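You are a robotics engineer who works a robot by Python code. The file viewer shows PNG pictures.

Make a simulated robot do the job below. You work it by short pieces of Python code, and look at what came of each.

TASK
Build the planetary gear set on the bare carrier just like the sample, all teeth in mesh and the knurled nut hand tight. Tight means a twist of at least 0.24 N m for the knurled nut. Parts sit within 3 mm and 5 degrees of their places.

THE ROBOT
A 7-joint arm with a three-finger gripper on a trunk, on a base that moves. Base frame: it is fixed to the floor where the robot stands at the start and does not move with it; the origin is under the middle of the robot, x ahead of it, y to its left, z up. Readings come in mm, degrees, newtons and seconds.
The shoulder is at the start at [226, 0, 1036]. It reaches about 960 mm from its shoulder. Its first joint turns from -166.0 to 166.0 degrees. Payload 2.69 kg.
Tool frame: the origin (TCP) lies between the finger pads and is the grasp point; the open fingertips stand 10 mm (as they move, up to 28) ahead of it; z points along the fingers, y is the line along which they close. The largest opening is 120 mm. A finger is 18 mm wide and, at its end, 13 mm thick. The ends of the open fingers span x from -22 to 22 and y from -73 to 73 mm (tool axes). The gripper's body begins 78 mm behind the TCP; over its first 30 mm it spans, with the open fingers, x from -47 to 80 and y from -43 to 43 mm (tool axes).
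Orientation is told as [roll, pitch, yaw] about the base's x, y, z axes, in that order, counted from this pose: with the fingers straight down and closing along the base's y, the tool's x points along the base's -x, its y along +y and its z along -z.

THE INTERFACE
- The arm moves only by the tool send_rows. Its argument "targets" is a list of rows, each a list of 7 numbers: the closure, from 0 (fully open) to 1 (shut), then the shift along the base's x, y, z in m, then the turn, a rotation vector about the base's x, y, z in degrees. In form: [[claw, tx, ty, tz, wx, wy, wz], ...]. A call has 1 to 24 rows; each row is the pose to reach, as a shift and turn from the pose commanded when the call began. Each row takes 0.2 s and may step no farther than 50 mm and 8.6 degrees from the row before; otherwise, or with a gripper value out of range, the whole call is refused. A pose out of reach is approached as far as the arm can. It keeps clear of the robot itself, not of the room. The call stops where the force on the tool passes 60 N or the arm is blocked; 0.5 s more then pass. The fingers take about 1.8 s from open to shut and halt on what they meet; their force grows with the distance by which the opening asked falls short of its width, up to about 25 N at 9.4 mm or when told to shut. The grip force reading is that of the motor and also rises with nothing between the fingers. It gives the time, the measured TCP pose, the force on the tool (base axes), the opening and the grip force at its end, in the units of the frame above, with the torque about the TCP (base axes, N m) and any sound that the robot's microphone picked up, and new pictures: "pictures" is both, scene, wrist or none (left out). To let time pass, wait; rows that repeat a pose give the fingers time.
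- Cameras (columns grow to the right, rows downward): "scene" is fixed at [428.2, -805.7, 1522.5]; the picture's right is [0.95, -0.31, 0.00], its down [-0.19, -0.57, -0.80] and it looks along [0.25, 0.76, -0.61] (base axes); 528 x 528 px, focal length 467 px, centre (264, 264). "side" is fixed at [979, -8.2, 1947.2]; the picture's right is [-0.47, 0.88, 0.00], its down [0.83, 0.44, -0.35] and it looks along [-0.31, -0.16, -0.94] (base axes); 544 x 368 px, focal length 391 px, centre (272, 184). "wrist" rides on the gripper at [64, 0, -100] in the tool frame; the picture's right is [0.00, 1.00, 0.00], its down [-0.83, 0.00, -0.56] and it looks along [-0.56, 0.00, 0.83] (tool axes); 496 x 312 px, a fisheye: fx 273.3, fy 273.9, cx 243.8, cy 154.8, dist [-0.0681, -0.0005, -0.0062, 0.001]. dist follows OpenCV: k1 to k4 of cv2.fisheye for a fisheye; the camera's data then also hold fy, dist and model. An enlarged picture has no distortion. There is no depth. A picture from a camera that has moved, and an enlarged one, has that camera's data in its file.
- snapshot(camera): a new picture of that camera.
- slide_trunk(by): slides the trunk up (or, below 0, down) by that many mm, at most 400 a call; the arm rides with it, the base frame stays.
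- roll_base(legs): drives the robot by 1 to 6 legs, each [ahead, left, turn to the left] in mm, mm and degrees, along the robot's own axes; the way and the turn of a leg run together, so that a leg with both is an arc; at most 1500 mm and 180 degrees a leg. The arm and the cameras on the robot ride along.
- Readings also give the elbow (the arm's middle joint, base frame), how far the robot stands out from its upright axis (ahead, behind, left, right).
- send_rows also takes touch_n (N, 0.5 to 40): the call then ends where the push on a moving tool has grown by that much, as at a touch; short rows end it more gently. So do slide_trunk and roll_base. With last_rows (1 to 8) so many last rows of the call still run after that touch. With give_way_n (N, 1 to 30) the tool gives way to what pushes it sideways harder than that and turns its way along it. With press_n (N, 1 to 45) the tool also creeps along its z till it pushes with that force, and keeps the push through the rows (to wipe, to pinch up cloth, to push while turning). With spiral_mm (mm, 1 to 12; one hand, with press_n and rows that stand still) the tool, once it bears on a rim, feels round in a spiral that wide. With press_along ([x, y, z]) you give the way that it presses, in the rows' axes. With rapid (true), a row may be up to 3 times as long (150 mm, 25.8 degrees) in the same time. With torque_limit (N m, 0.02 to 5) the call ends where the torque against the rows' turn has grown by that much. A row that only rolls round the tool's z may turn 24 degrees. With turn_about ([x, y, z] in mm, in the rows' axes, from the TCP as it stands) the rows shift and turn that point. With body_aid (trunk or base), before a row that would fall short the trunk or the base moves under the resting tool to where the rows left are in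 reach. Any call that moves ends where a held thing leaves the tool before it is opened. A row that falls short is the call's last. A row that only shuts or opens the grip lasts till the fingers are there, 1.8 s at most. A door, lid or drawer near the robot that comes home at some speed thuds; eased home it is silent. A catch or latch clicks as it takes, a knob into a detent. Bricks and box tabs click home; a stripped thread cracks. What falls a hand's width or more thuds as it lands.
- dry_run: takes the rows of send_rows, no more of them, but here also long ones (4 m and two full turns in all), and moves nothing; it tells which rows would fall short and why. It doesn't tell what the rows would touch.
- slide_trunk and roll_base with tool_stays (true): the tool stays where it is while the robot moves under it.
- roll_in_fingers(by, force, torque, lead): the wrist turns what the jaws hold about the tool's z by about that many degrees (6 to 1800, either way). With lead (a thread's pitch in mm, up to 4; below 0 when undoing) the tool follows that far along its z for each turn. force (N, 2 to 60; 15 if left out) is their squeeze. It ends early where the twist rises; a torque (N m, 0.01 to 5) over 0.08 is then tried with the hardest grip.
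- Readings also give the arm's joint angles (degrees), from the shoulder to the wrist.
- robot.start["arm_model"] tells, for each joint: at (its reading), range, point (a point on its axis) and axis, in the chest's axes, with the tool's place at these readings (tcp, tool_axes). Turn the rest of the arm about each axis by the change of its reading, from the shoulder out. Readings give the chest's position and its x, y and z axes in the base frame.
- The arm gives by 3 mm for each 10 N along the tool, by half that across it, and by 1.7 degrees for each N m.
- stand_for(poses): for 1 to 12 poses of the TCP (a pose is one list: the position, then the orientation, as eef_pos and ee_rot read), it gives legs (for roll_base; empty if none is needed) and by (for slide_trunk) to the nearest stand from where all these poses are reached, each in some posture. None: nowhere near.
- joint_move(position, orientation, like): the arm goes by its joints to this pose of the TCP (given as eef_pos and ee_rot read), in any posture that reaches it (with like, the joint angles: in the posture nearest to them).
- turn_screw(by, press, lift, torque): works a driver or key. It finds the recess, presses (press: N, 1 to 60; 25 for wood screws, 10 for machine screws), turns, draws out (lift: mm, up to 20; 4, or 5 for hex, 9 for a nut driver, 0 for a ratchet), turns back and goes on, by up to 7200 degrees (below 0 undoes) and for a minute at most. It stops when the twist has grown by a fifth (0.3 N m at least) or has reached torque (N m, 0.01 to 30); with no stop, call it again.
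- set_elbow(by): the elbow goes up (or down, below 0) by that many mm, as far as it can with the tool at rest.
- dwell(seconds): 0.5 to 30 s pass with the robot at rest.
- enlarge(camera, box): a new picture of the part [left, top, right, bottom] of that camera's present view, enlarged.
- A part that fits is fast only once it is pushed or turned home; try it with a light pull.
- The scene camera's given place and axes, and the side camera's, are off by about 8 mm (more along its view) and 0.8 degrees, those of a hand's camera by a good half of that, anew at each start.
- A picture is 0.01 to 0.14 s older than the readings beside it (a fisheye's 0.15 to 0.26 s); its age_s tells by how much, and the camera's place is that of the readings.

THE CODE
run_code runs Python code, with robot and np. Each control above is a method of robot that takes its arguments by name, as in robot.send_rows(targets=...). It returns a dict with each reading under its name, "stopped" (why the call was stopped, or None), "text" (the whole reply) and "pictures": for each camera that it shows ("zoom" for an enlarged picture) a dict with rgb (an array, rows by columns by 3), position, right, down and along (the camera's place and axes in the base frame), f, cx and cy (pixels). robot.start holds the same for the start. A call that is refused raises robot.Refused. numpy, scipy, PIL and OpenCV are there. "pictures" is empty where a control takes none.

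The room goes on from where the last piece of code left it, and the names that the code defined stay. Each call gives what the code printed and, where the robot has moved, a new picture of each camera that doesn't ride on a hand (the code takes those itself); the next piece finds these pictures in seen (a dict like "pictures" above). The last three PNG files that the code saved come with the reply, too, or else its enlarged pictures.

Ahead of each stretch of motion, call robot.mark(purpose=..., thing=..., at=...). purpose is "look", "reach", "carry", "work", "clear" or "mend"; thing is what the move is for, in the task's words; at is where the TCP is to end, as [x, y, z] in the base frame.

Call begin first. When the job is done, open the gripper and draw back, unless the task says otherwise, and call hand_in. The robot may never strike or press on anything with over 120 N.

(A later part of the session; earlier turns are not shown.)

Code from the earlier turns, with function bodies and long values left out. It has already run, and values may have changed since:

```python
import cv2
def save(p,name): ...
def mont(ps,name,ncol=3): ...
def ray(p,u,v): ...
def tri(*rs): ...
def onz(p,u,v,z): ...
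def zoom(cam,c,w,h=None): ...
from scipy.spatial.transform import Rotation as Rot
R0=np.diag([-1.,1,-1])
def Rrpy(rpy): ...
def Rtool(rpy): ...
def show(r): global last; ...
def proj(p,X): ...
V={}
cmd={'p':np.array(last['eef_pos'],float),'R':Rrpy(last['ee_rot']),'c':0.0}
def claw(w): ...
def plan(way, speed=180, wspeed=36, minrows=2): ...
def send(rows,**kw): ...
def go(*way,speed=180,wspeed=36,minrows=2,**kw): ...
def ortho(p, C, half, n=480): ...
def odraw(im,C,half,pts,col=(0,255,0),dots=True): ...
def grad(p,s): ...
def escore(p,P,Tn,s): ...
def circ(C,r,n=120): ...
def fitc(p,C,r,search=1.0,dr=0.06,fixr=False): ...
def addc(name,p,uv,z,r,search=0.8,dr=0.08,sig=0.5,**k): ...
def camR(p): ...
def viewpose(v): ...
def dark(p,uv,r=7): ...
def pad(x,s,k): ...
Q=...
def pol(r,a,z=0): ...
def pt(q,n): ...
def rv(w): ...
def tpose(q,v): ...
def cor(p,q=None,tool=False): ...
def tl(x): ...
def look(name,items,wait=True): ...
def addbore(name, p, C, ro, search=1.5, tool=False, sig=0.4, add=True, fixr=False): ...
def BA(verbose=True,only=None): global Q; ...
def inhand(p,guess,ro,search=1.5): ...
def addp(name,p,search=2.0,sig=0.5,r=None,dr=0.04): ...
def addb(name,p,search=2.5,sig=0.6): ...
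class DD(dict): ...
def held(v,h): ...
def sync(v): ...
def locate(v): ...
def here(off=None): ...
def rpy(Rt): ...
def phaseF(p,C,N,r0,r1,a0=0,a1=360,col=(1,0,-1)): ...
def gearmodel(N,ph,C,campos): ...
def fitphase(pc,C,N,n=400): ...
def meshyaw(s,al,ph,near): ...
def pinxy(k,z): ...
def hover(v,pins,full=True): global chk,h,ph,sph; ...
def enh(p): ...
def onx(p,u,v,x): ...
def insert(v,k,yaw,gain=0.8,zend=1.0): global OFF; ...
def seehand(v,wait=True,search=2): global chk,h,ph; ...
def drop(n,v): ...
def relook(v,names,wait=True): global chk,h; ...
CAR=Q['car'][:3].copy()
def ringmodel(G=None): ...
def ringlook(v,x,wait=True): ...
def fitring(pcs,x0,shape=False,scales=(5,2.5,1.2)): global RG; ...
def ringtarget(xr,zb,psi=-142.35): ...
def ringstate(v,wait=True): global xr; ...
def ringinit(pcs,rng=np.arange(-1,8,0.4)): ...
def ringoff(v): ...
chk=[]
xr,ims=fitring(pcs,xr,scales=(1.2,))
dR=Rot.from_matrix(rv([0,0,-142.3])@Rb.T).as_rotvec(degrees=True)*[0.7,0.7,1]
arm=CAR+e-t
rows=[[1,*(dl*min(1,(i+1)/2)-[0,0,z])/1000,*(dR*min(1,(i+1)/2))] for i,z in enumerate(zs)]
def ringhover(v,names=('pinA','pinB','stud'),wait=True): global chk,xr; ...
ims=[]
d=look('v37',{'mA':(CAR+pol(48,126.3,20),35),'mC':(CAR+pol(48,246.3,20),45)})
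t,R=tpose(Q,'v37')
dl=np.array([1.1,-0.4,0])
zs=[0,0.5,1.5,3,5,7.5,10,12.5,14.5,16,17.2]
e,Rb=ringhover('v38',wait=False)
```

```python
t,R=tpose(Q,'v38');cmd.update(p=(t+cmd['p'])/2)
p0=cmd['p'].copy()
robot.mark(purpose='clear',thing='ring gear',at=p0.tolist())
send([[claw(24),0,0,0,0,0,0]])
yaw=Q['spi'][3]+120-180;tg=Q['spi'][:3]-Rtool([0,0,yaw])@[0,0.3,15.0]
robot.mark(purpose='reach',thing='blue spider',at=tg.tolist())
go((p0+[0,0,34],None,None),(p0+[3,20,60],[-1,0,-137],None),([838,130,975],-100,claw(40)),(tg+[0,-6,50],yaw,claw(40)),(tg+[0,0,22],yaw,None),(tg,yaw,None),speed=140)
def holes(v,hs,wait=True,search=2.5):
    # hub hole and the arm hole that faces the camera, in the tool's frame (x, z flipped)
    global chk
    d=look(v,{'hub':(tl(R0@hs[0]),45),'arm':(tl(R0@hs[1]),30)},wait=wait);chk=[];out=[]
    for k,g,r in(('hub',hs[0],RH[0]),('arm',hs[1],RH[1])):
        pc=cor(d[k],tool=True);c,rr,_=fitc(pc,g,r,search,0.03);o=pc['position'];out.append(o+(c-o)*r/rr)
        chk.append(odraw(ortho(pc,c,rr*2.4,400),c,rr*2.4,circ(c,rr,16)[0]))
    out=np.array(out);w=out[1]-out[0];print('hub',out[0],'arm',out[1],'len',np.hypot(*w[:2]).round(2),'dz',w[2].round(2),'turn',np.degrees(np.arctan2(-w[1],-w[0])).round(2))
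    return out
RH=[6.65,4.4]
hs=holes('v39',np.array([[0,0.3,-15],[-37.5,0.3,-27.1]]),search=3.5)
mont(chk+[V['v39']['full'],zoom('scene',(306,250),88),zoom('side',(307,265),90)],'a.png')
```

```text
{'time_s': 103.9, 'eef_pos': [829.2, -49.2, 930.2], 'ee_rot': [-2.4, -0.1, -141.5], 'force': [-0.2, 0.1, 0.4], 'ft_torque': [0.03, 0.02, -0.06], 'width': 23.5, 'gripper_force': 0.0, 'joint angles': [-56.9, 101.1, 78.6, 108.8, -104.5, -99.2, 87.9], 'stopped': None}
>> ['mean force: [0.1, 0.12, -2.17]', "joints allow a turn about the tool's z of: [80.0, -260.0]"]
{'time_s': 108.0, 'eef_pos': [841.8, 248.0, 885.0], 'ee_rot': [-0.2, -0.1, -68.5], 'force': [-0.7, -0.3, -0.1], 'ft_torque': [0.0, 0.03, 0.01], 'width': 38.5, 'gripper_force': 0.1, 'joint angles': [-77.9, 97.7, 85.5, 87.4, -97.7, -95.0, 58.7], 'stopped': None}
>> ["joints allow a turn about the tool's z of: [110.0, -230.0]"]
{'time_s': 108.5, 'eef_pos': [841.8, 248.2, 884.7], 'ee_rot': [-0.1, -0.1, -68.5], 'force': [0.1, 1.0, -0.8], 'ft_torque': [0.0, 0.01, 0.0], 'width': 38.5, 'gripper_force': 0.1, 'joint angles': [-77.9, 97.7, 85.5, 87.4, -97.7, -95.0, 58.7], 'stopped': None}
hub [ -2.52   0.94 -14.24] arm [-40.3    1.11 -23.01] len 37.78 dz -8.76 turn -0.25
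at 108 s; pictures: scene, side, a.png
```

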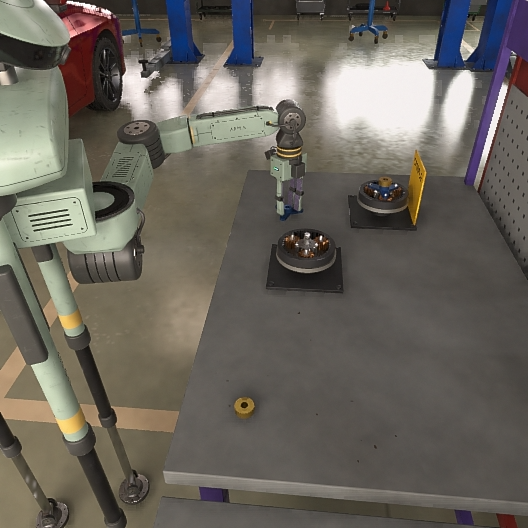

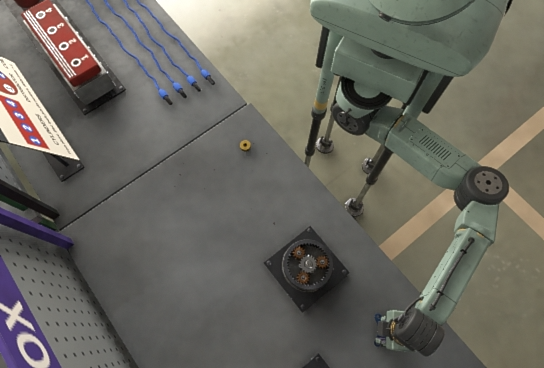

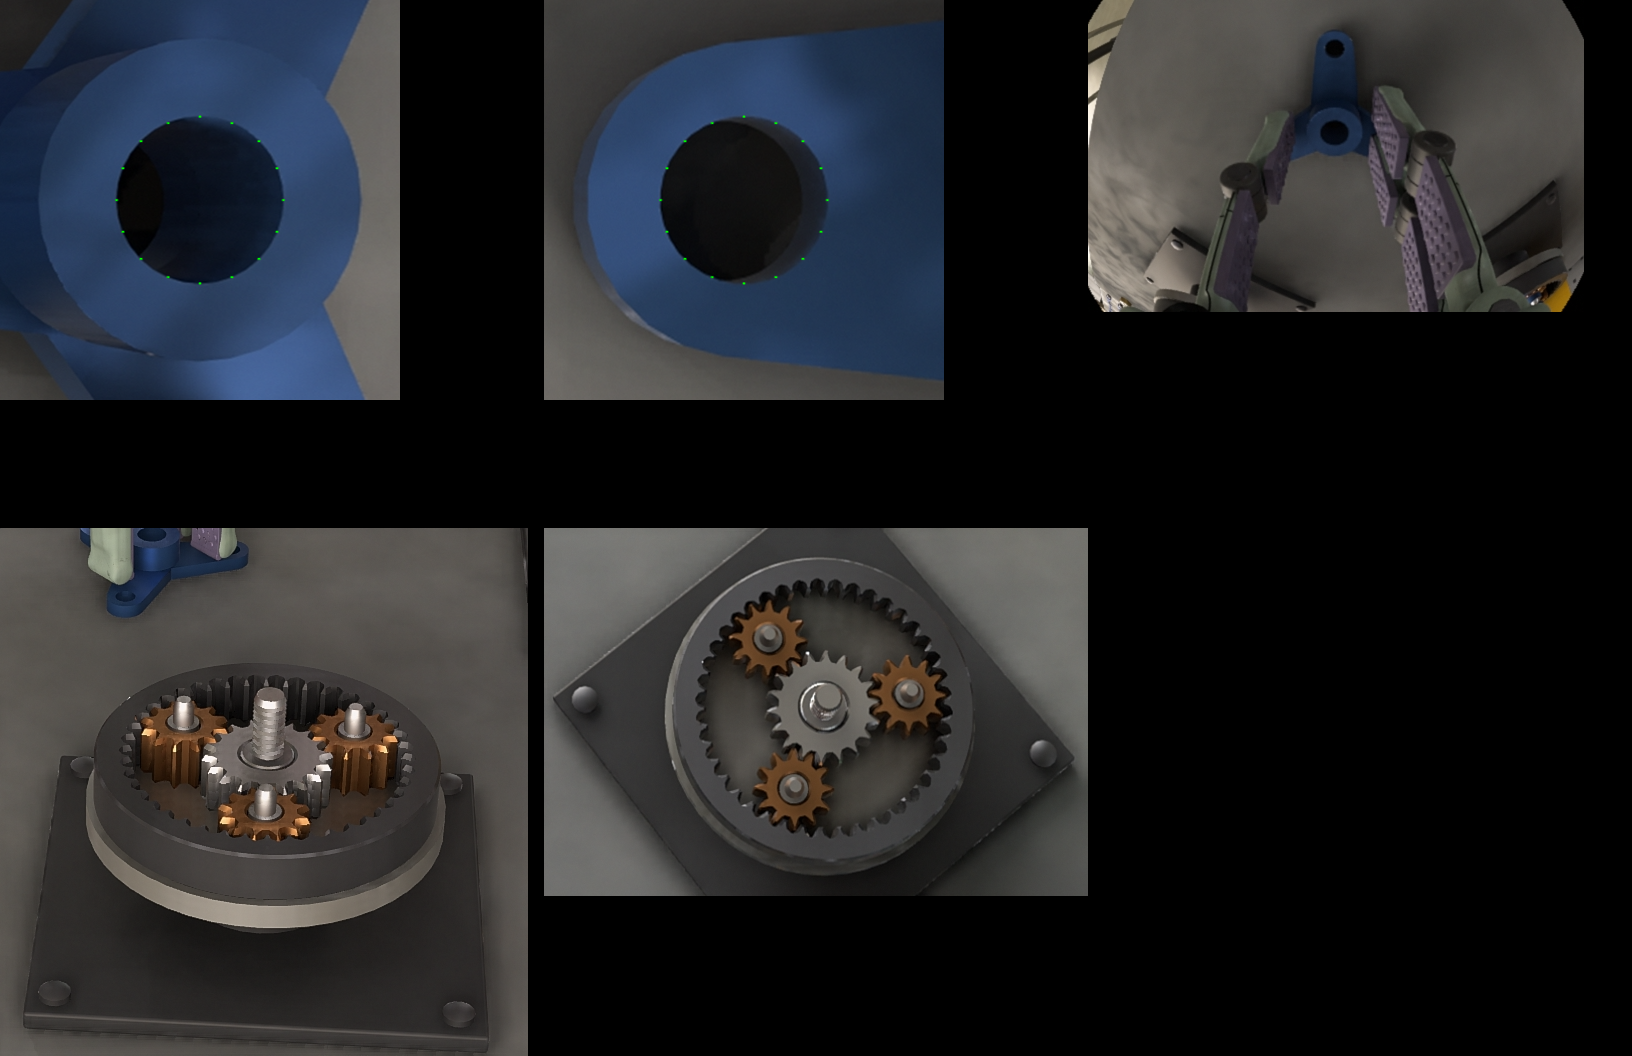

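```python
RH=[6.72,4.565]
dl=rv([0,0,-68.5])@[-1.8,0.6,-1.2]/1000
robot.mark(purpose='reach',thing='blue spider',at=(cmd['p']+dl*1000).tolist())
send([[claw(35),*dl,0,0,0],[claw(31),*dl,0,0,0],[1.0,*dl,0,0,0]])
hs=holes('v40',np.array([[0,0.3,-14.3],[-37.5,0.3,-26.4]]),wait=False)
mont(chk+[V['v40']['full']],'a.png')
```

```text
{'time_s': 109.7, 'eef_pos': [842.6, 250.3, 884.4], 'ee_rot': [-0.1, -0.1, -68.5], 'force': [0.6, 1.1, -0.4], 'ft_torque': [-0.01, 0.02, 0.0], 'width': 25.0, 'gripper_force': 25.0, 'joint angles': [-78.0, 97.6, 85.5, 87.1, -97.5, -95.0, 59.1], 'stopped': None}
>> ['mean force: [-0.26, 0.09, 0.26]', "joints allow a turn about the tool's z of: [110.0, -230.0]"]
hub [  0.29   0.52 -14.39] arm [-37.19   0.69 -26.54] len 37.48 dz -12.15 turn -0.26
at 110 s; pictures: scene, side, a.png
```

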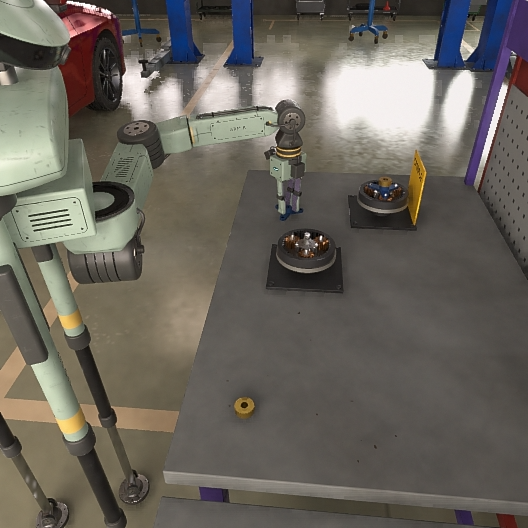

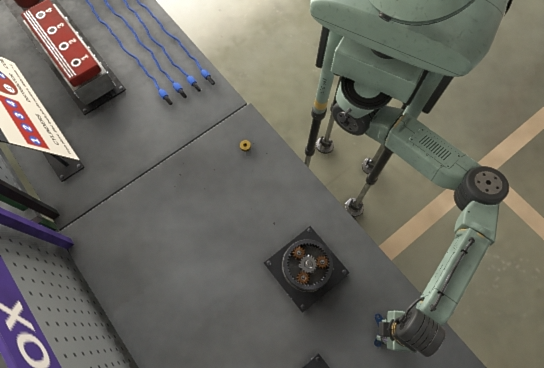

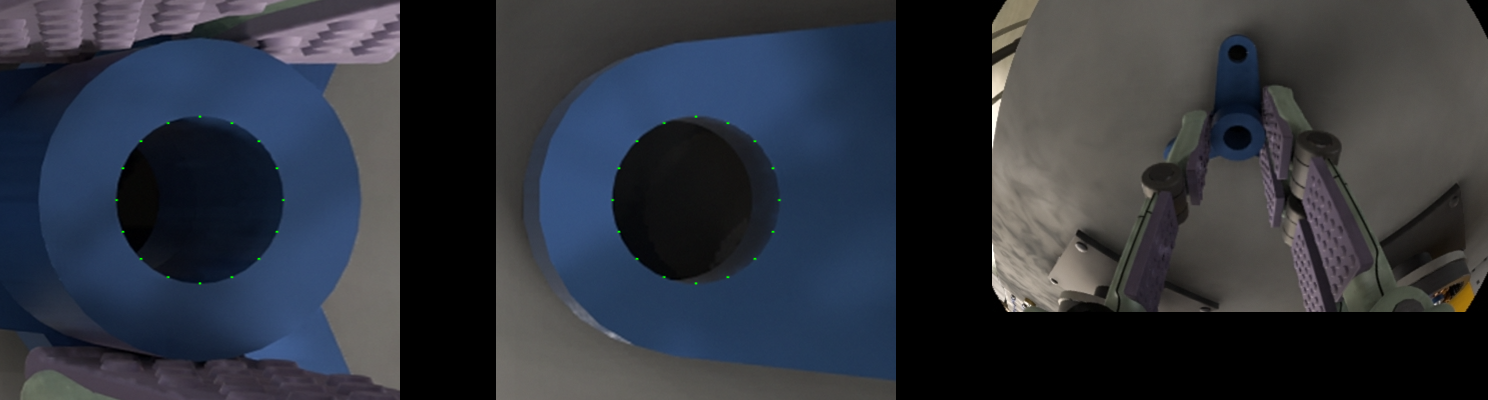

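```python
yaw=Q['car'][3]+120-180+0.26
tg=pt(Q,'stud')+[0,0,4+18.2]-rv([0,0,yaw])@hs[0]
print(cmd['p'],viewpose('v40')[0]);cmd['p']=(cmd['p']+np.array(last['eef_pos'])+viewpose('v40')[0])/3
robot.mark(purpose='carry',thing='blue spider',at=tg.tolist())
r=go((cmd['p']+[0,0,12],None,None),([819,135,962],-60,None),([800,38,990],yaw,None),(tg,yaw,None),speed=68)
def spiderhover(v,names,wait=True):
    global hs,chk
    hs=holes(v,hs,wait,search=1.2);c0=[cv2.resize(c,(200,200)) for c in chk]
    d=look(v,{n:(pt(Q,n),150 if n=='plate' else 40) for n in names});chk=[];Q[v]=np.zeros(6)
    for n in names: addp(n,d[n],search=3)
    mont(c0+chk,'b.png',6);return d
if not r['stopped']:
    d=spiderhover('v41',['pinA','pinB','pinC','plate']);mont([d['plate'],zoom('scene',(306,236),88),zoom('side',(307,265),90)],'a.png')
```

```text
[841.75 253.51 884.03] [842.06 252.32 884.49]
{'time_s': 114.6, 'eef_pos': [792.3, -4.2, 983.6], 'ee_rot': [-0.1, -0.1, -53.6], 'force': [0.2, 0.7, -1.1], 'ft_torque': [0.02, 0.0, -0.01], 'width': 25.0, 'gripper_force': 25.4, 'joint angles': [-69.6, 111.3, 75.1, 112.6, -115.5, -94.6, 7.1], 'stopped': None}
>> ["joints allow a turn about the tool's z of: [170.0, -50.0]"]
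{'time_s': 115.1, 'eef_pos': [792.4, -3.7, 983.8], 'ee_rot': [-0.2, -0.2, -53.6], 'force': [0.6, 0.6, -0.9], 'ft_torque': [0.02, 0.0, 0.01], 'width': 25.0, 'gripper_force': 25.1, 'joint angles': [-69.6, 111.2, 75.1, 112.5, -115.5, -94.6, 7.2], 'stopped': None}
hub [  0.13   0.55 -14.17] arm [-37.26   0.67 -26.39] len 37.39 dz -12.22 turn -0.19
pinA [772.18  26.01 932.36] [ 1.57 -2.04  0.  ] 2.13
pinB [832.76   5.06 932.36] [2.68 3.09 0.  ] 2.63
pinC [776.3  -38.95 932.36] [-1.45 -2.46  0.  ] 2.22
plate [793.69  -3.29 901.75] [ 0.87 -1.13  0.  ] 68.96
at 115 s; pictures: scene, side, b.png, a.png
```

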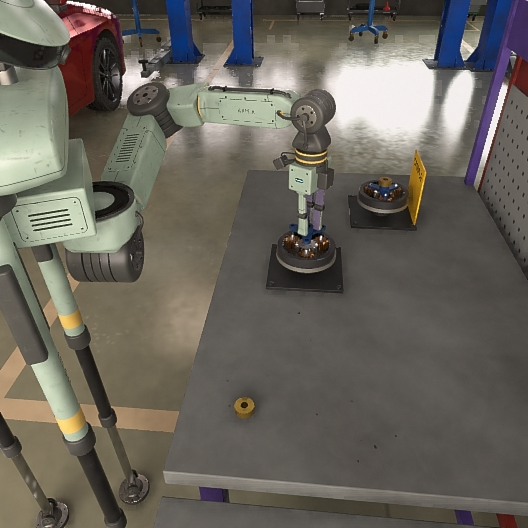

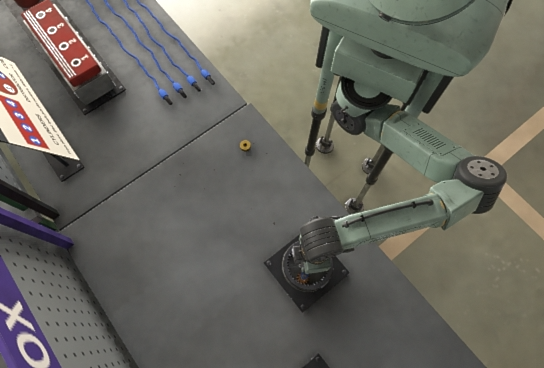

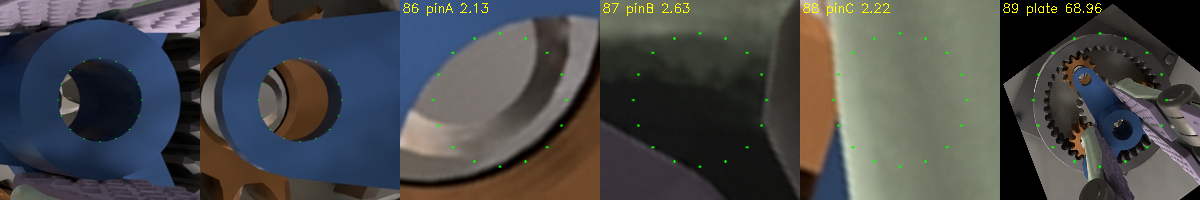

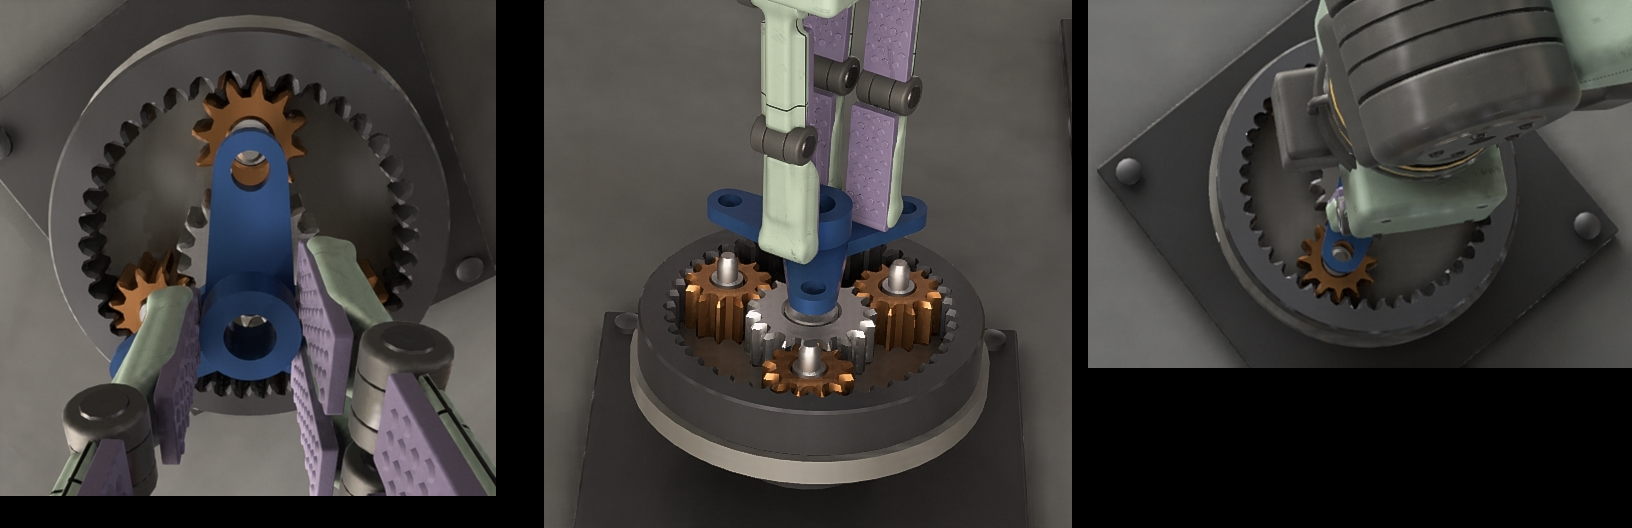

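```python
for n in ['pinA','pinB','pinC','plate']: drop(n,'v41')
def spiderfix(zt,side=True):
    Sx=zoom('scene',(306,236),88);Tx=zoom('side',(307,265),90);ims=[];out={}
    for k,p in [('A',Sx),('B',Sx),('C',Sx)]+([('B',Tx)] if side else []):
        pc=cor(p);c,rr,_=fitc(pc,pinxy(k,zt),4.45,3,fixr=True);print(k,p['cam'],c-pinxy(k,0));out[k,p['cam']]=ray(pc,*proj(pc,c)[0])
        ims.append(odraw(ortho(pc,c,9,250),c,9,circ(c,rr,16)[0]))
    if side: print('B tri',tri(out['B','scene'],out['B','side'])[0]-pinxy('B',0))
    return ims
ims=spiderfix(56)
Q['v41']=np.zeros(6);pc=cor(d['pinA']);c,rr,_=fitc(pc,pt(Q,'pinA')+[1.2,-1.4,0],2.51,0.5,fixr=True);ims.append(odraw(ortho(pc,c,5,250),c,5,circ(c,rr,16)[0]))
t,R=tpose(Q,'v41');print('wrist: arm hole - pin A',t+R@R0@hs[1]-c,'hub',t+R@R0@hs[0]-(c-pt(Q,'pinA'))-CAR,rpy(R))
mont(ims,'a.png',5)
```

```text
A scene [-0.56 -1.52 56.  ]
B scene [-0.39 -1.39 56.  ]
C scene [-0.59 -1.47 56.  ]
B side [ 0.32 -0.03 56.  ]
B tri [ 0.22 -0.05 55.09]
wrist: arm hole - pin A [-1.3   1.16 24.57] hub [-1.38  1.27 67.5 ] [ -0.09  -0.15 -53.53]
at 115 s; pictures: a.png
```

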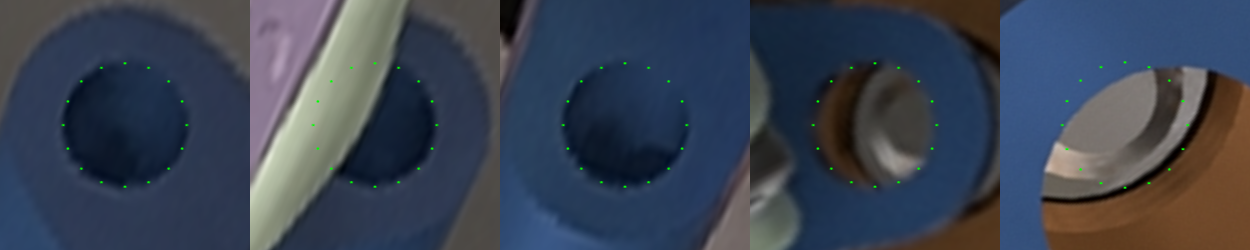

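```python
tg=cmd['p']+[0,0,-28.3]
robot.mark(purpose='carry',thing='blue spider',at=tg.tolist())
r=go((tg,None,None),speed=13,touch_n=8)
d=look('v42',{'c':(CAR+[0,0,30],110)},wait=False)
mont([d['c'],zoom('scene',(306,244),88),zoom('side',(307,265),90)],'a.png')
```

```text
{'time_s': 117.9, 'eef_pos': [791.1, -3.1, 955.5], 'ee_rot': [-0.1, -0.2, -53.6], 'force': [2.6, -2.2, -0.8], 'ft_torque': [-0.07, -0.07, 0.04], 'width': 25.0, 'gripper_force': 24.5, 'joint angles': [-70.0, 109.4, 77.8, 114.9, -112.8, -92.0, 6.4], 'stopped': None}
>> ["joints allow a turn about the tool's z of: [170.0, -60.0]"]
at 118 s; pictures: scene, side, a.png
```

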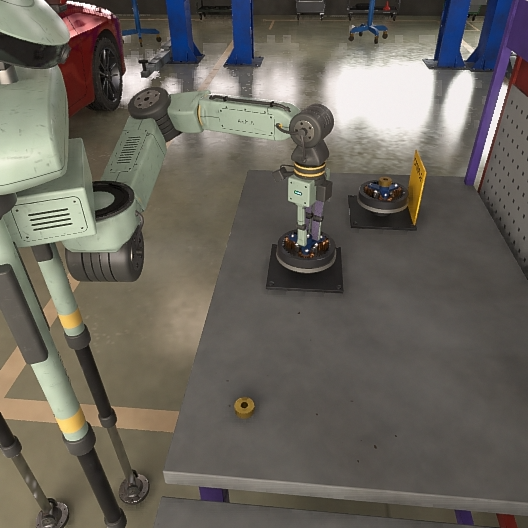

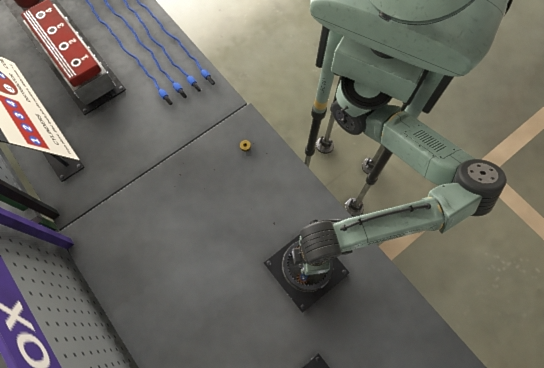

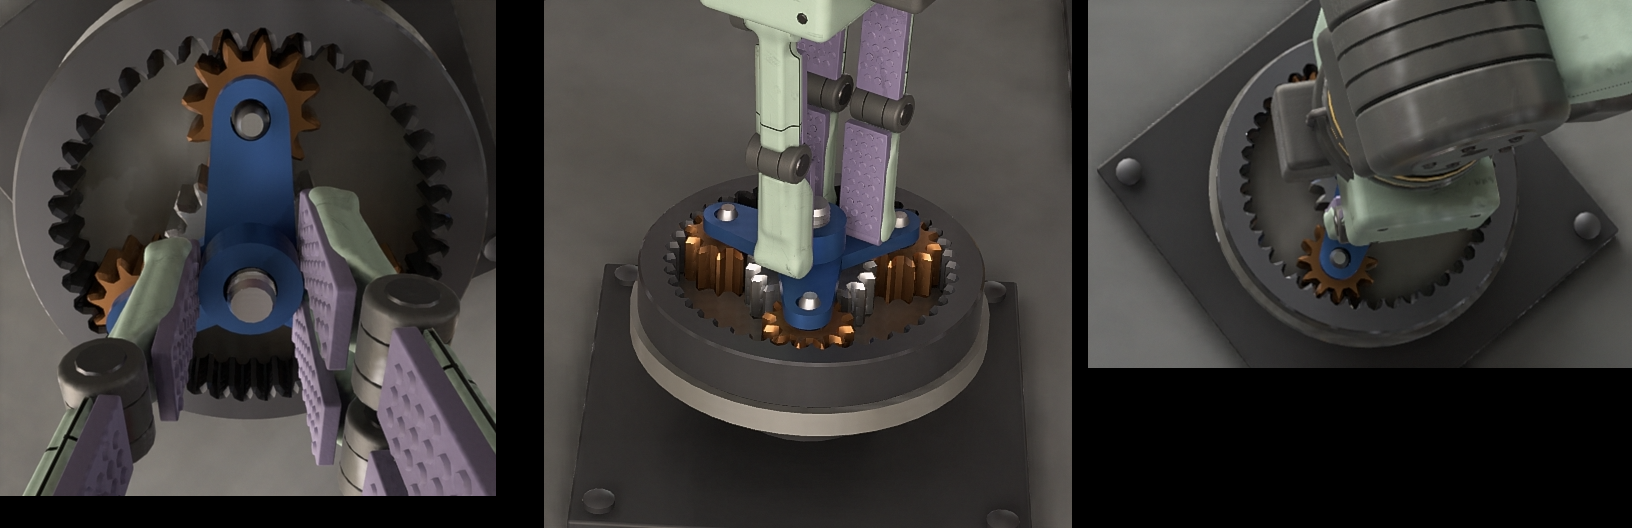

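```python
p0=cmd['p'].copy()
yaw=-53.5;tg=Q['nut']-Rtool([0,0,yaw])@[0,0.3,13.5]
way=[(p0+[0,0,28],None,None),([715,-110,982],yaw,claw(42)),(tg+[6,8,50],yaw,claw(45)),(tg+[0,0,22],yaw,None),(tg,yaw,None)]
txt=robot.dry_run(targets=[[0.65,*((np.array(w[0])-p0)/1000),0,0,0] for w in way])['text'];print(txt)
if 'every row' in txt:
    robot.mark(purpose='clear',thing='blue spider',at=p0.tolist())
    send([[claw(34),0,0,0,0,0,0]])
    robot.mark(purpose='reach',thing='knurled nut',at=tg.tolist())
    go(*way,speed=145)
    def seenut(v,g,wait=True,search=3.5):
        global chk
        d=look(v,{'g':(tl(R0@g),55)},wait=wait);pc=cor(d['g'],tool=True);c,rr,_=fitc(pc,g,RN[0],search,0.03);c2,r2,_=fitc(pc,c,RN[1]*rr/RN[0],0.3,0.03);o=pc['position']
        chk=[d['g'],odraw(odraw(ortho(pc,c,20,496),c,20,circ(c,rr,16)[0]),c,20,circ(c2,r2,32)[0])];out=o+(c2-o)*RN[1]/r2;print(c,rr,c2,r2,'->',out);return out
    RN=[6.2,15.0]
    hn=seenut('v43',np.array([0,0.3,-13.5]))
    Sb=zoom('scene',(306,244),88);Tb=zoom('side',(307,265),90)
    mont(chk+[Sb,Tb],'a.png',2)
```

```text
every row is in reach
{'time_s': 118.4, 'eef_pos': [790.7, -2.5, 955.6], 'ee_rot': [-0.4, 0.1, -53.6], 'force': [-0.2, -0.1, -0.1], 'ft_torque': [0.0, -0.02, 0.0], 'width': 33.6, 'gripper_force': 0.1, 'joint angles': [-69.8, 109.5, 78.0, 114.7, -113.0, -92.4, 6.6], 'stopped': None}
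>> ['mean force: [0.77, 0.0, -0.06]', "joints allow a turn about the tool's z of: [170.0, -60.0]"]
{'time_s': 122.5, 'eef_pos': [547.5, -334.4, 879.8], 'ee_rot': [0.0, 0.2, -53.5], 'force': [0.2, -0.2, 0.0], 'ft_torque': [-0.06, -0.01, -0.02], 'width': 46.3, 'gripper_force': 0.0, 'joint angles': [-13.6, 105.9, 80.8, 137.3, -107.5, -84.4, -70.3], 'stopped': None}
>> ["joints allow a turn about the tool's z of: [240.0, -110.0]"]
{'time_s': 123.0, 'eef_pos': [547.4, -334.3, 879.7], 'ee_rot': [0.0, 0.1, -53.5], 'force': [0.1, -0.3, -1.1], 'ft_torque': [-0.01, 0.02, 0.02], 'width': 46.3, 'gripper_force': 0.1, 'joint angles': [-13.6, 105.9, 80.8, 137.3, -107.5, -84.4, -70.4], 'stopped': None}
[  0.78   0.27 -13.5 ] 6.275848020549352 [  0.78   0.25 -13.5 ] 15.916063070149972 -> [-2.97  0.22 -7.2 ]
at 123 s; pictures: scene, side, a.png
```

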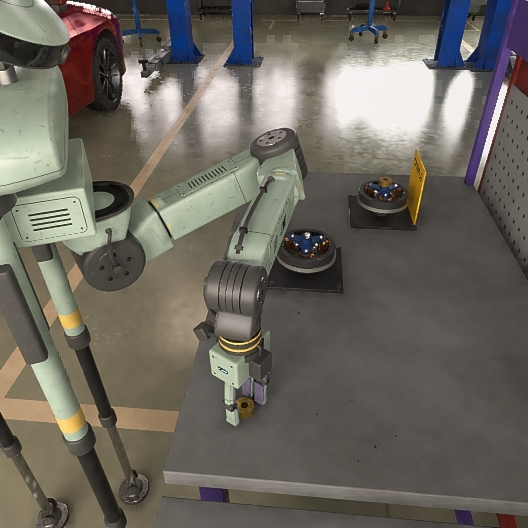

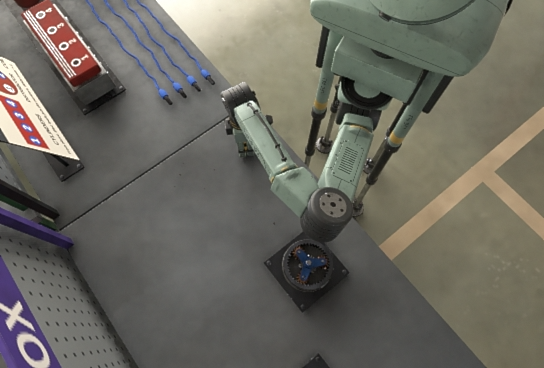

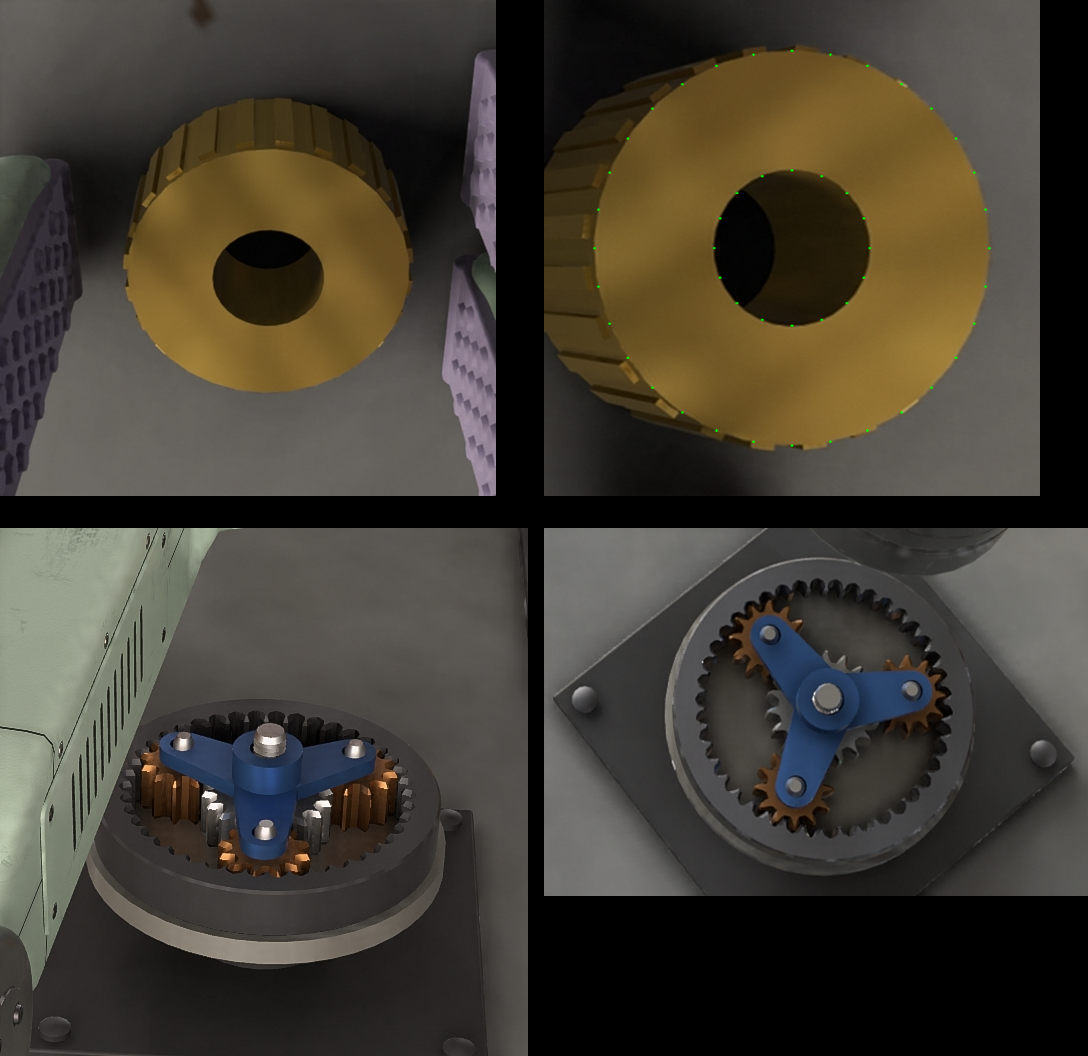

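```python
RN=[6.3,16.0]
dl=rv([0,0,-53.5])@[0.9,0,-1.0]/1000
robot.mark(purpose='reach',thing='knurled nut',at=(cmd['p']+dl*1000).tolist())
send([[claw(40),*dl,0,0,0],[1.0,*dl,0,0,0]])
hn=seenut('v44',np.array([0,0.3,-13.1]),wait=False,search=2)
pc=cor(V['v43']['g'],tool=True);print('nut foot',onx(pc,268,98,1.1-16.2))
yaw=-10
tg=pt(Q,'stud')+[0,0,5+14.5]-rv([0,0,yaw])@hn
print(cmd['p'],viewpose('v44')[0]);cmd['p']=(cmd['p']+np.array(last['eef_pos'])+viewpose('v44')[0])/3
robot.mark(purpose='carry',thing='knurled nut',at=tg.tolist())
r=go((cmd['p']+[0,0,10],None,None),([625,-230,915],-40,None),([715,-108,972],-22,None),(tg+[-14,-19,6],yaw,None),(tg,yaw,None),speed=98)
if not r['stopped']:
    hn=seenut('v45',hn,search=1.5);c0=chk[1]
    d=look('v45',{'pinA':(pt(Q,'pinA'),35),'pinC':(pt(Q,'pinC'),35),'c':(CAR+[0,0,40],110)});chk=[]
    for n in('pinA','pinC'): addp(n,d[n],search=3)
    locate('v45');t,R=tpose(Q,'v45');print('nut top - stud top',t+R@R0@hn-pt(Q,'stud'),rpy(R))
    mont([c0,d['c'],zoom('scene',(306,232),60)]+chk,'a.png')
```

```text
{'time_s': 123.8, 'eef_pos': [547.9, -335.8, 878.4], 'ee_rot': [-0.1, 0.1, -53.5], 'force': [-1.2, -0.7, 0.2], 'ft_torque': [-0.01, -0.03, 0.0], 'width': 31.0, 'gripper_force': 25.4, 'joint angles': [-13.4, 105.8, 81.0, 137.3, -107.3, -84.3, -70.5], 'stopped': None}
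>> ["joints allow a turn about the tool's z of: [240.0, -110.0]"]
[  0.22   0.33 -13.1 ] 6.316989021776832 [  0.2    0.34 -13.1 ] 16.000557054636246 -> [  0.2    0.34 -13.1 ]
nut foot [-15.1    0.33 -27.99]
[ 548.6  -334.71  878.36] [ 547.36 -333.16  878.34]
{'time_s': 129.1, 'eef_pos': [793.1, -3.6, 979.5], 'ee_rot': [-0.1, 0.2, -10.3], 'force': [-0.3, 0.3, -0.6], 'ft_torque': [0.01, -0.02, 0.03], 'width': 31.0, 'gripper_force': 25.1, 'joint angles': [-67.2, 103.7, 71.1, 112.7, -110.6, -101.6, -39.3], 'stopped': None}
>> ["joints allow a turn about the tool's z of: [210.0, -100.0]"]
{'time_s': 129.6, 'eef_pos': [792.7, -3.4, 979.0], 'ee_rot': [-0.1, 0.2, -10.3], 'force': [-1.0, 0.2, -0.7], 'ft_torque': [0.02, -0.01, 0.01], 'width': 31.0, 'gripper_force': 24.8, 'joint angles': [-67.2, 103.7, 71.1, 112.8, -110.5, -101.6, -39.3], 'stopped': None}
[  0.2    0.39 -13.1 ] 6.342472268309582 [  0.23   0.41 -13.1 ] 16.024608459135308 -> [  0.13   0.4  -12.93]
pinA [771.05  27.88 932.36] [ 0.44 -0.17  0.  ] 2.54
pinC [778.25 -36.96 932.36] [ 0.5  -0.46  0.  ] 2.54
v45 [-0.26  0.24 -0.65  0.01  0.   -0.02] res [-0.01  0.04 -0.18  0.02 -0.06 -0.3 ]
nut top - stud top [-1.3   0.21 18.2 ] [  0.01   0.26 -10.22]
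at 130 s; pictures: scene, side, a.png
```

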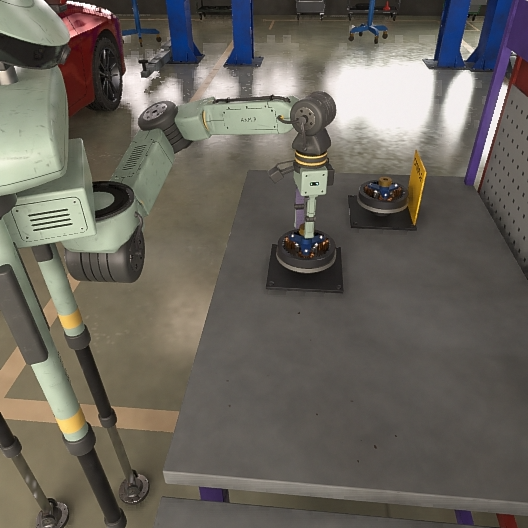

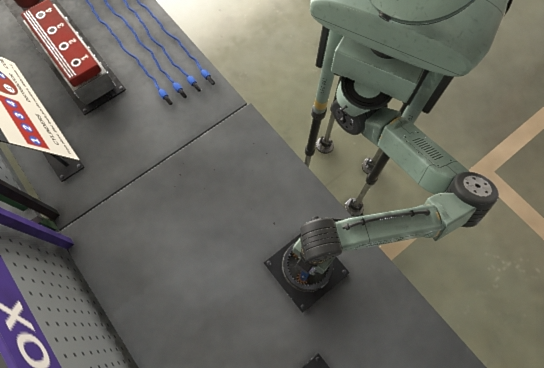

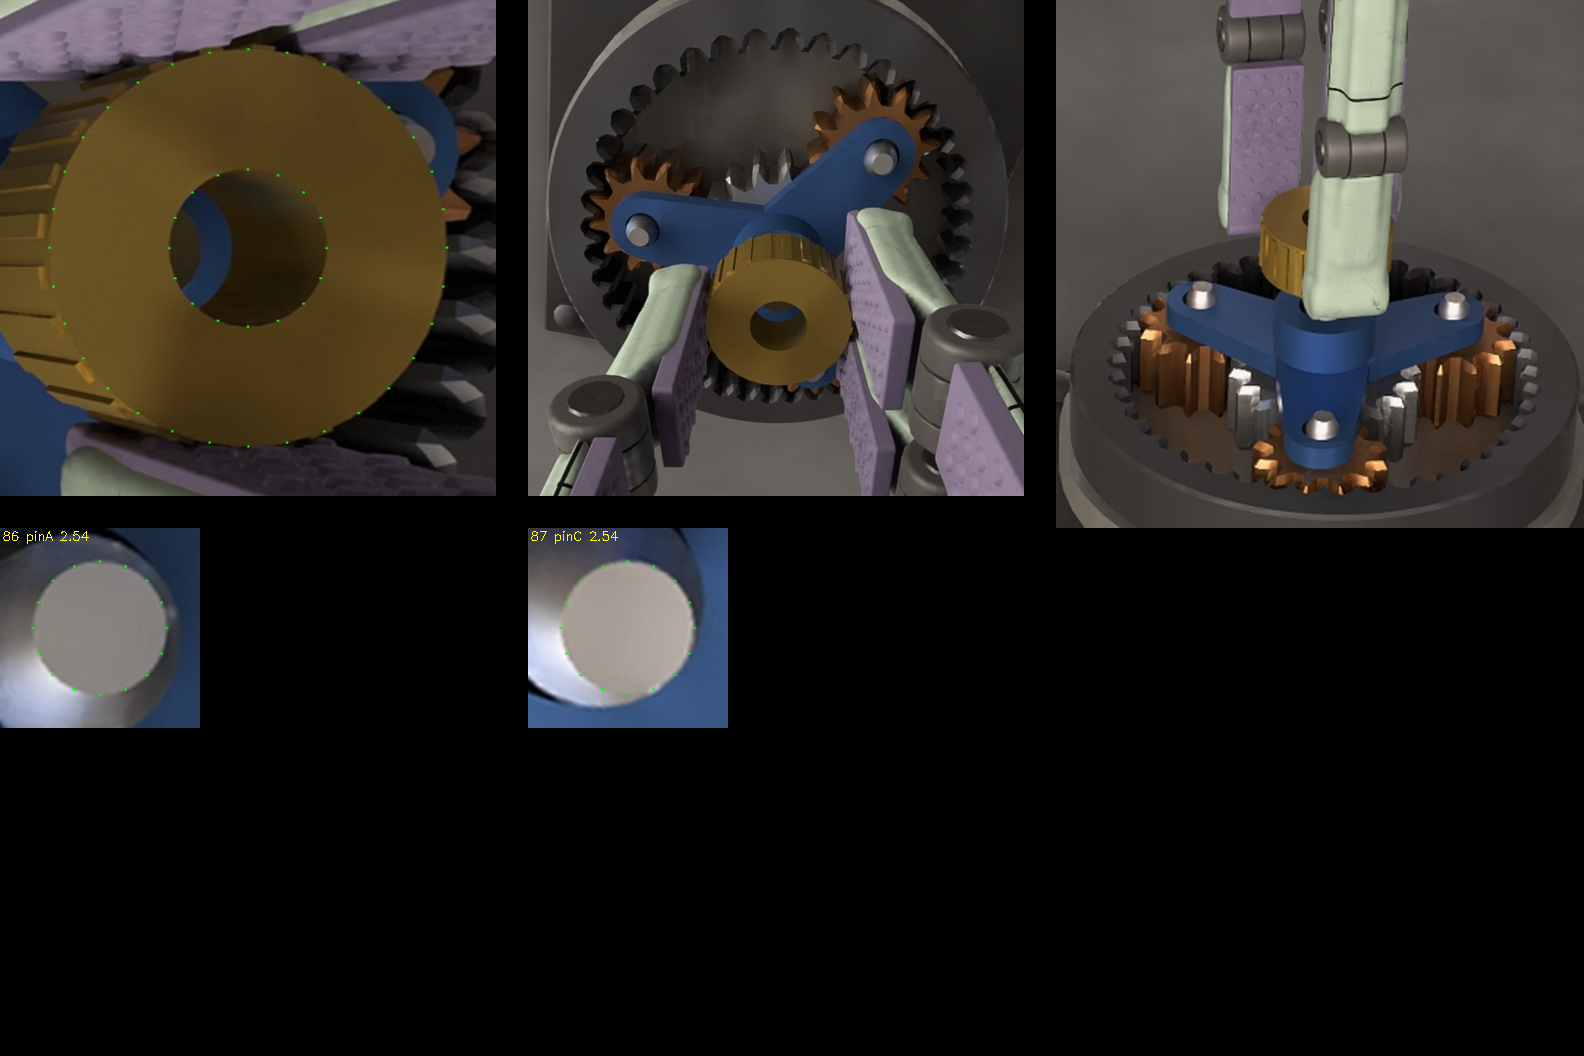

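```python
t,R=tpose(Q,'v45');dl=np.array([1.3,-0.2,0])
robot.mark(purpose='carry',thing='knurled nut',at=(t+dl-[0,0,7]).tolist())
r=send([[1,*(dl-[0,0,z])/1000,0,-0.15,0] for z in (0.5,1.5,3,4.2,5.2,6.2,7.2,8.2,9.2,10)],touch_n=5)
def nutcheck(v,names=('pinA','pinC'),wait=False):
    global hn,chk
    hn=seenut(v,hn,wait=wait,search=2.5);c0=chk[1]
    d=look(v,{**{n:(pt(Q,n),35) for n in names},'c':(CAR+[0,0,40],110)});chk=[]
    for n in names: addp(n,d[n],search=3)
    locate(v);t,R=tpose(Q,v);print('nut top - stud top',t+R@R0@hn-pt(Q,'stud'),rpy(R))
    mont([c0,d['c'],zoom('scene',(306,232),60)],'a.png');mont(chk,'b.png')
nutcheck('v46')
```

```text
{'time_s': 132.4, 'eef_pos': [792.2, -3.8, 972.8], 'ee_rot': [-0.2, -0.2, -10.2], 'force': [0.2, -0.3, -0.2], 'ft_torque': [-0.03, 0.05, -0.03], 'width': 31.0, 'gripper_force': 24.6, 'joint angles': [-67.4, 102.9, 71.6, 113.4, -109.5, -101.0, -39.4], 'stopped': "stopped in row 10: the force on the tool changed by as much as was asked; the commanded pose now lies on the row's line, as far along as the tool got"}
>> ["joints allow a turn about the tool's z of: [210.0, -110.0]", "stopped in row 10: the force on the tool changed by as much as was asked; the commanded pose now lies on the row's line, as far along as the tool got"]
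[  0.03   0.4  -12.93] 6.317408286882117 [  0.05   0.41 -12.93] 15.98269093195005 -> [  0.12   0.41 -13.05]
pinA [771.37  27.47 932.36] [ 0.76 -0.58  0.  ] 2.53
pinC [778.44 -37.19 932.36] [ 0.69 -0.7   0.  ] 2.53
v46 [-0.64  0.64 -0.24 -0.01  0.    0.05] res [-0.02 -0.14 -0.17  0.04  0.11 -0.17]
nut top - stud top [ 0.09 -0.   11.12] [ -0.15  -0.14 -10.24]
at 132 s; pictures: scene, side, a.png, b.png
```

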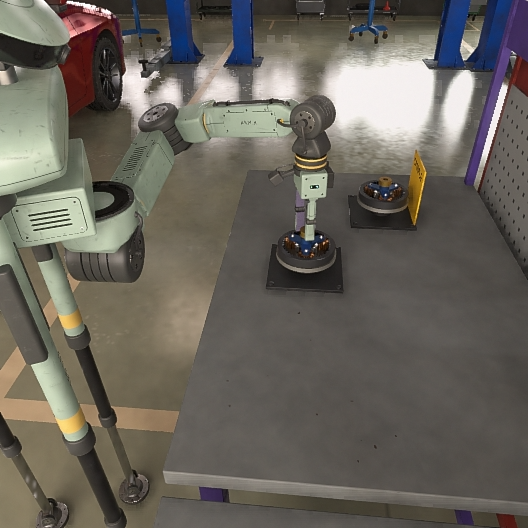

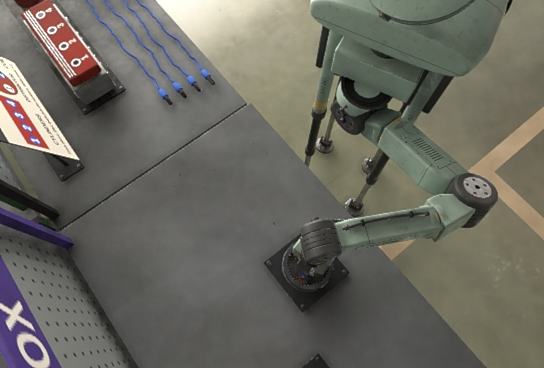

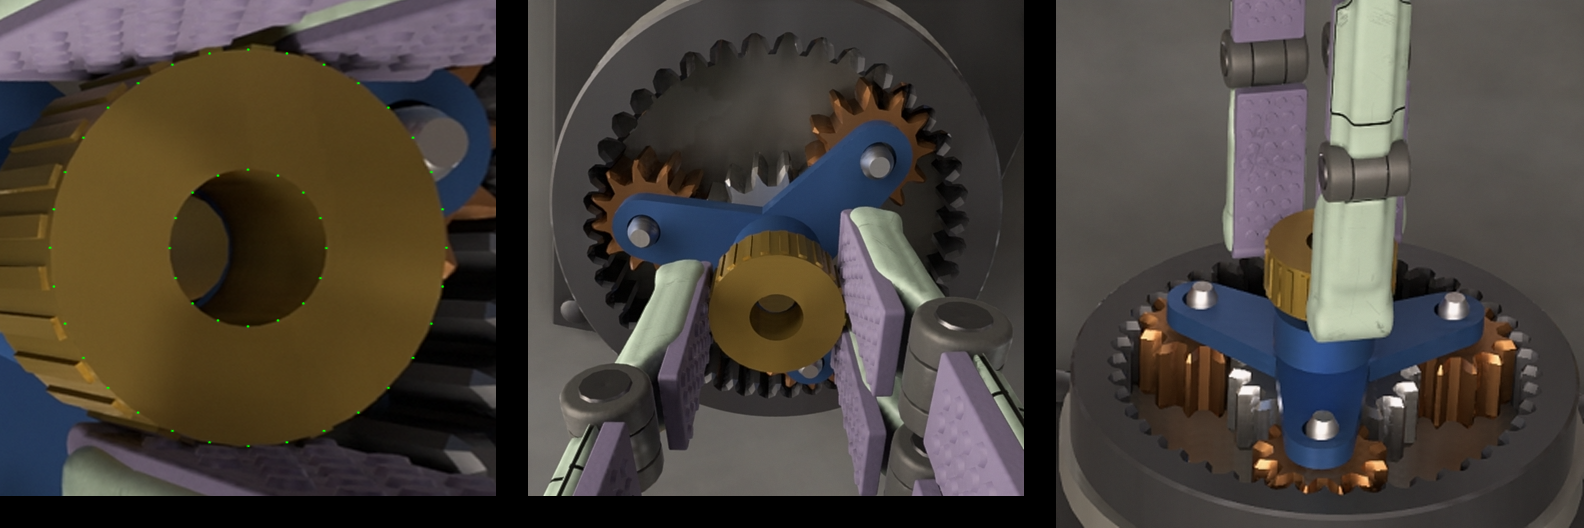

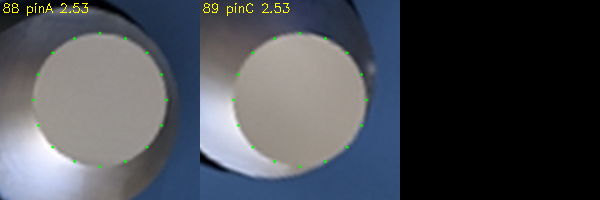

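```python
robot.mark(purpose='work',thing='knurled nut',at=(np.array(last['eef_pos'])-[0,0,1]).tolist())
ax=Rtool(last['ee_rot'])[:,2]
angs=[8,26,48,70,92,114,136,158,176,184]
try:
    r=send([[1,0,0,0,*(ax*a)] for a in angs],press_n=4,torque_limit=0.2)
    nutcheck('v47',names=('pinB',),wait=True)
except robot.Refused as ex: print(ex)
```

```text
{'time_s': 134.9, 'eef_pos': [793.6, -3.1, 972.4], 'ee_rot': [0.1, 0.3, 165.9], 'force': [0.1, -0.2, 4.3], 'ft_torque': [0.03, 0.08, 0.04], 'width': 31.0, 'gripper_force': 24.8, 'joint angles': [-61.1, 88.0, 61.6, 113.5, -100.2, -116.4, 140.2], 'stopped': None}
>> ["joints allow a turn about the tool's z of: [30.0, -270.0]"]
{'time_s': 135.4, 'eef_pos': [793.6, -3.1, 972.4], 'ee_rot': [0.1, 0.3, 165.8], 'force': [0.1, -1.1, 5.7], 'ft_torque': [0.02, 0.0, 0.03], 'width': 31.0, 'gripper_force': 25.2, 'joint angles': [-61.7, 89.1, 62.4, 113.5, -100.9, -115.2, 140.5], 'stopped': None}
[  0.09   0.47 -13.05] 6.3315292754411825 [  0.13   0.46 -13.05] 16.034859414625462 -> [ -0.01   0.46 -12.81]
pinB [832.13   1.58 932.36] [ 2.04 -0.38  0.  ] 2.52
v47 [-2.01  0.35  0.16  0.    0.01  0.  ] res [-0.    0.04 -0.17]
nut top - stud top [ 0.04 -0.08 10.56] [  0.1    0.22 165.85]
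at 135 s; pictures: scene, side, a.png, b.png
```

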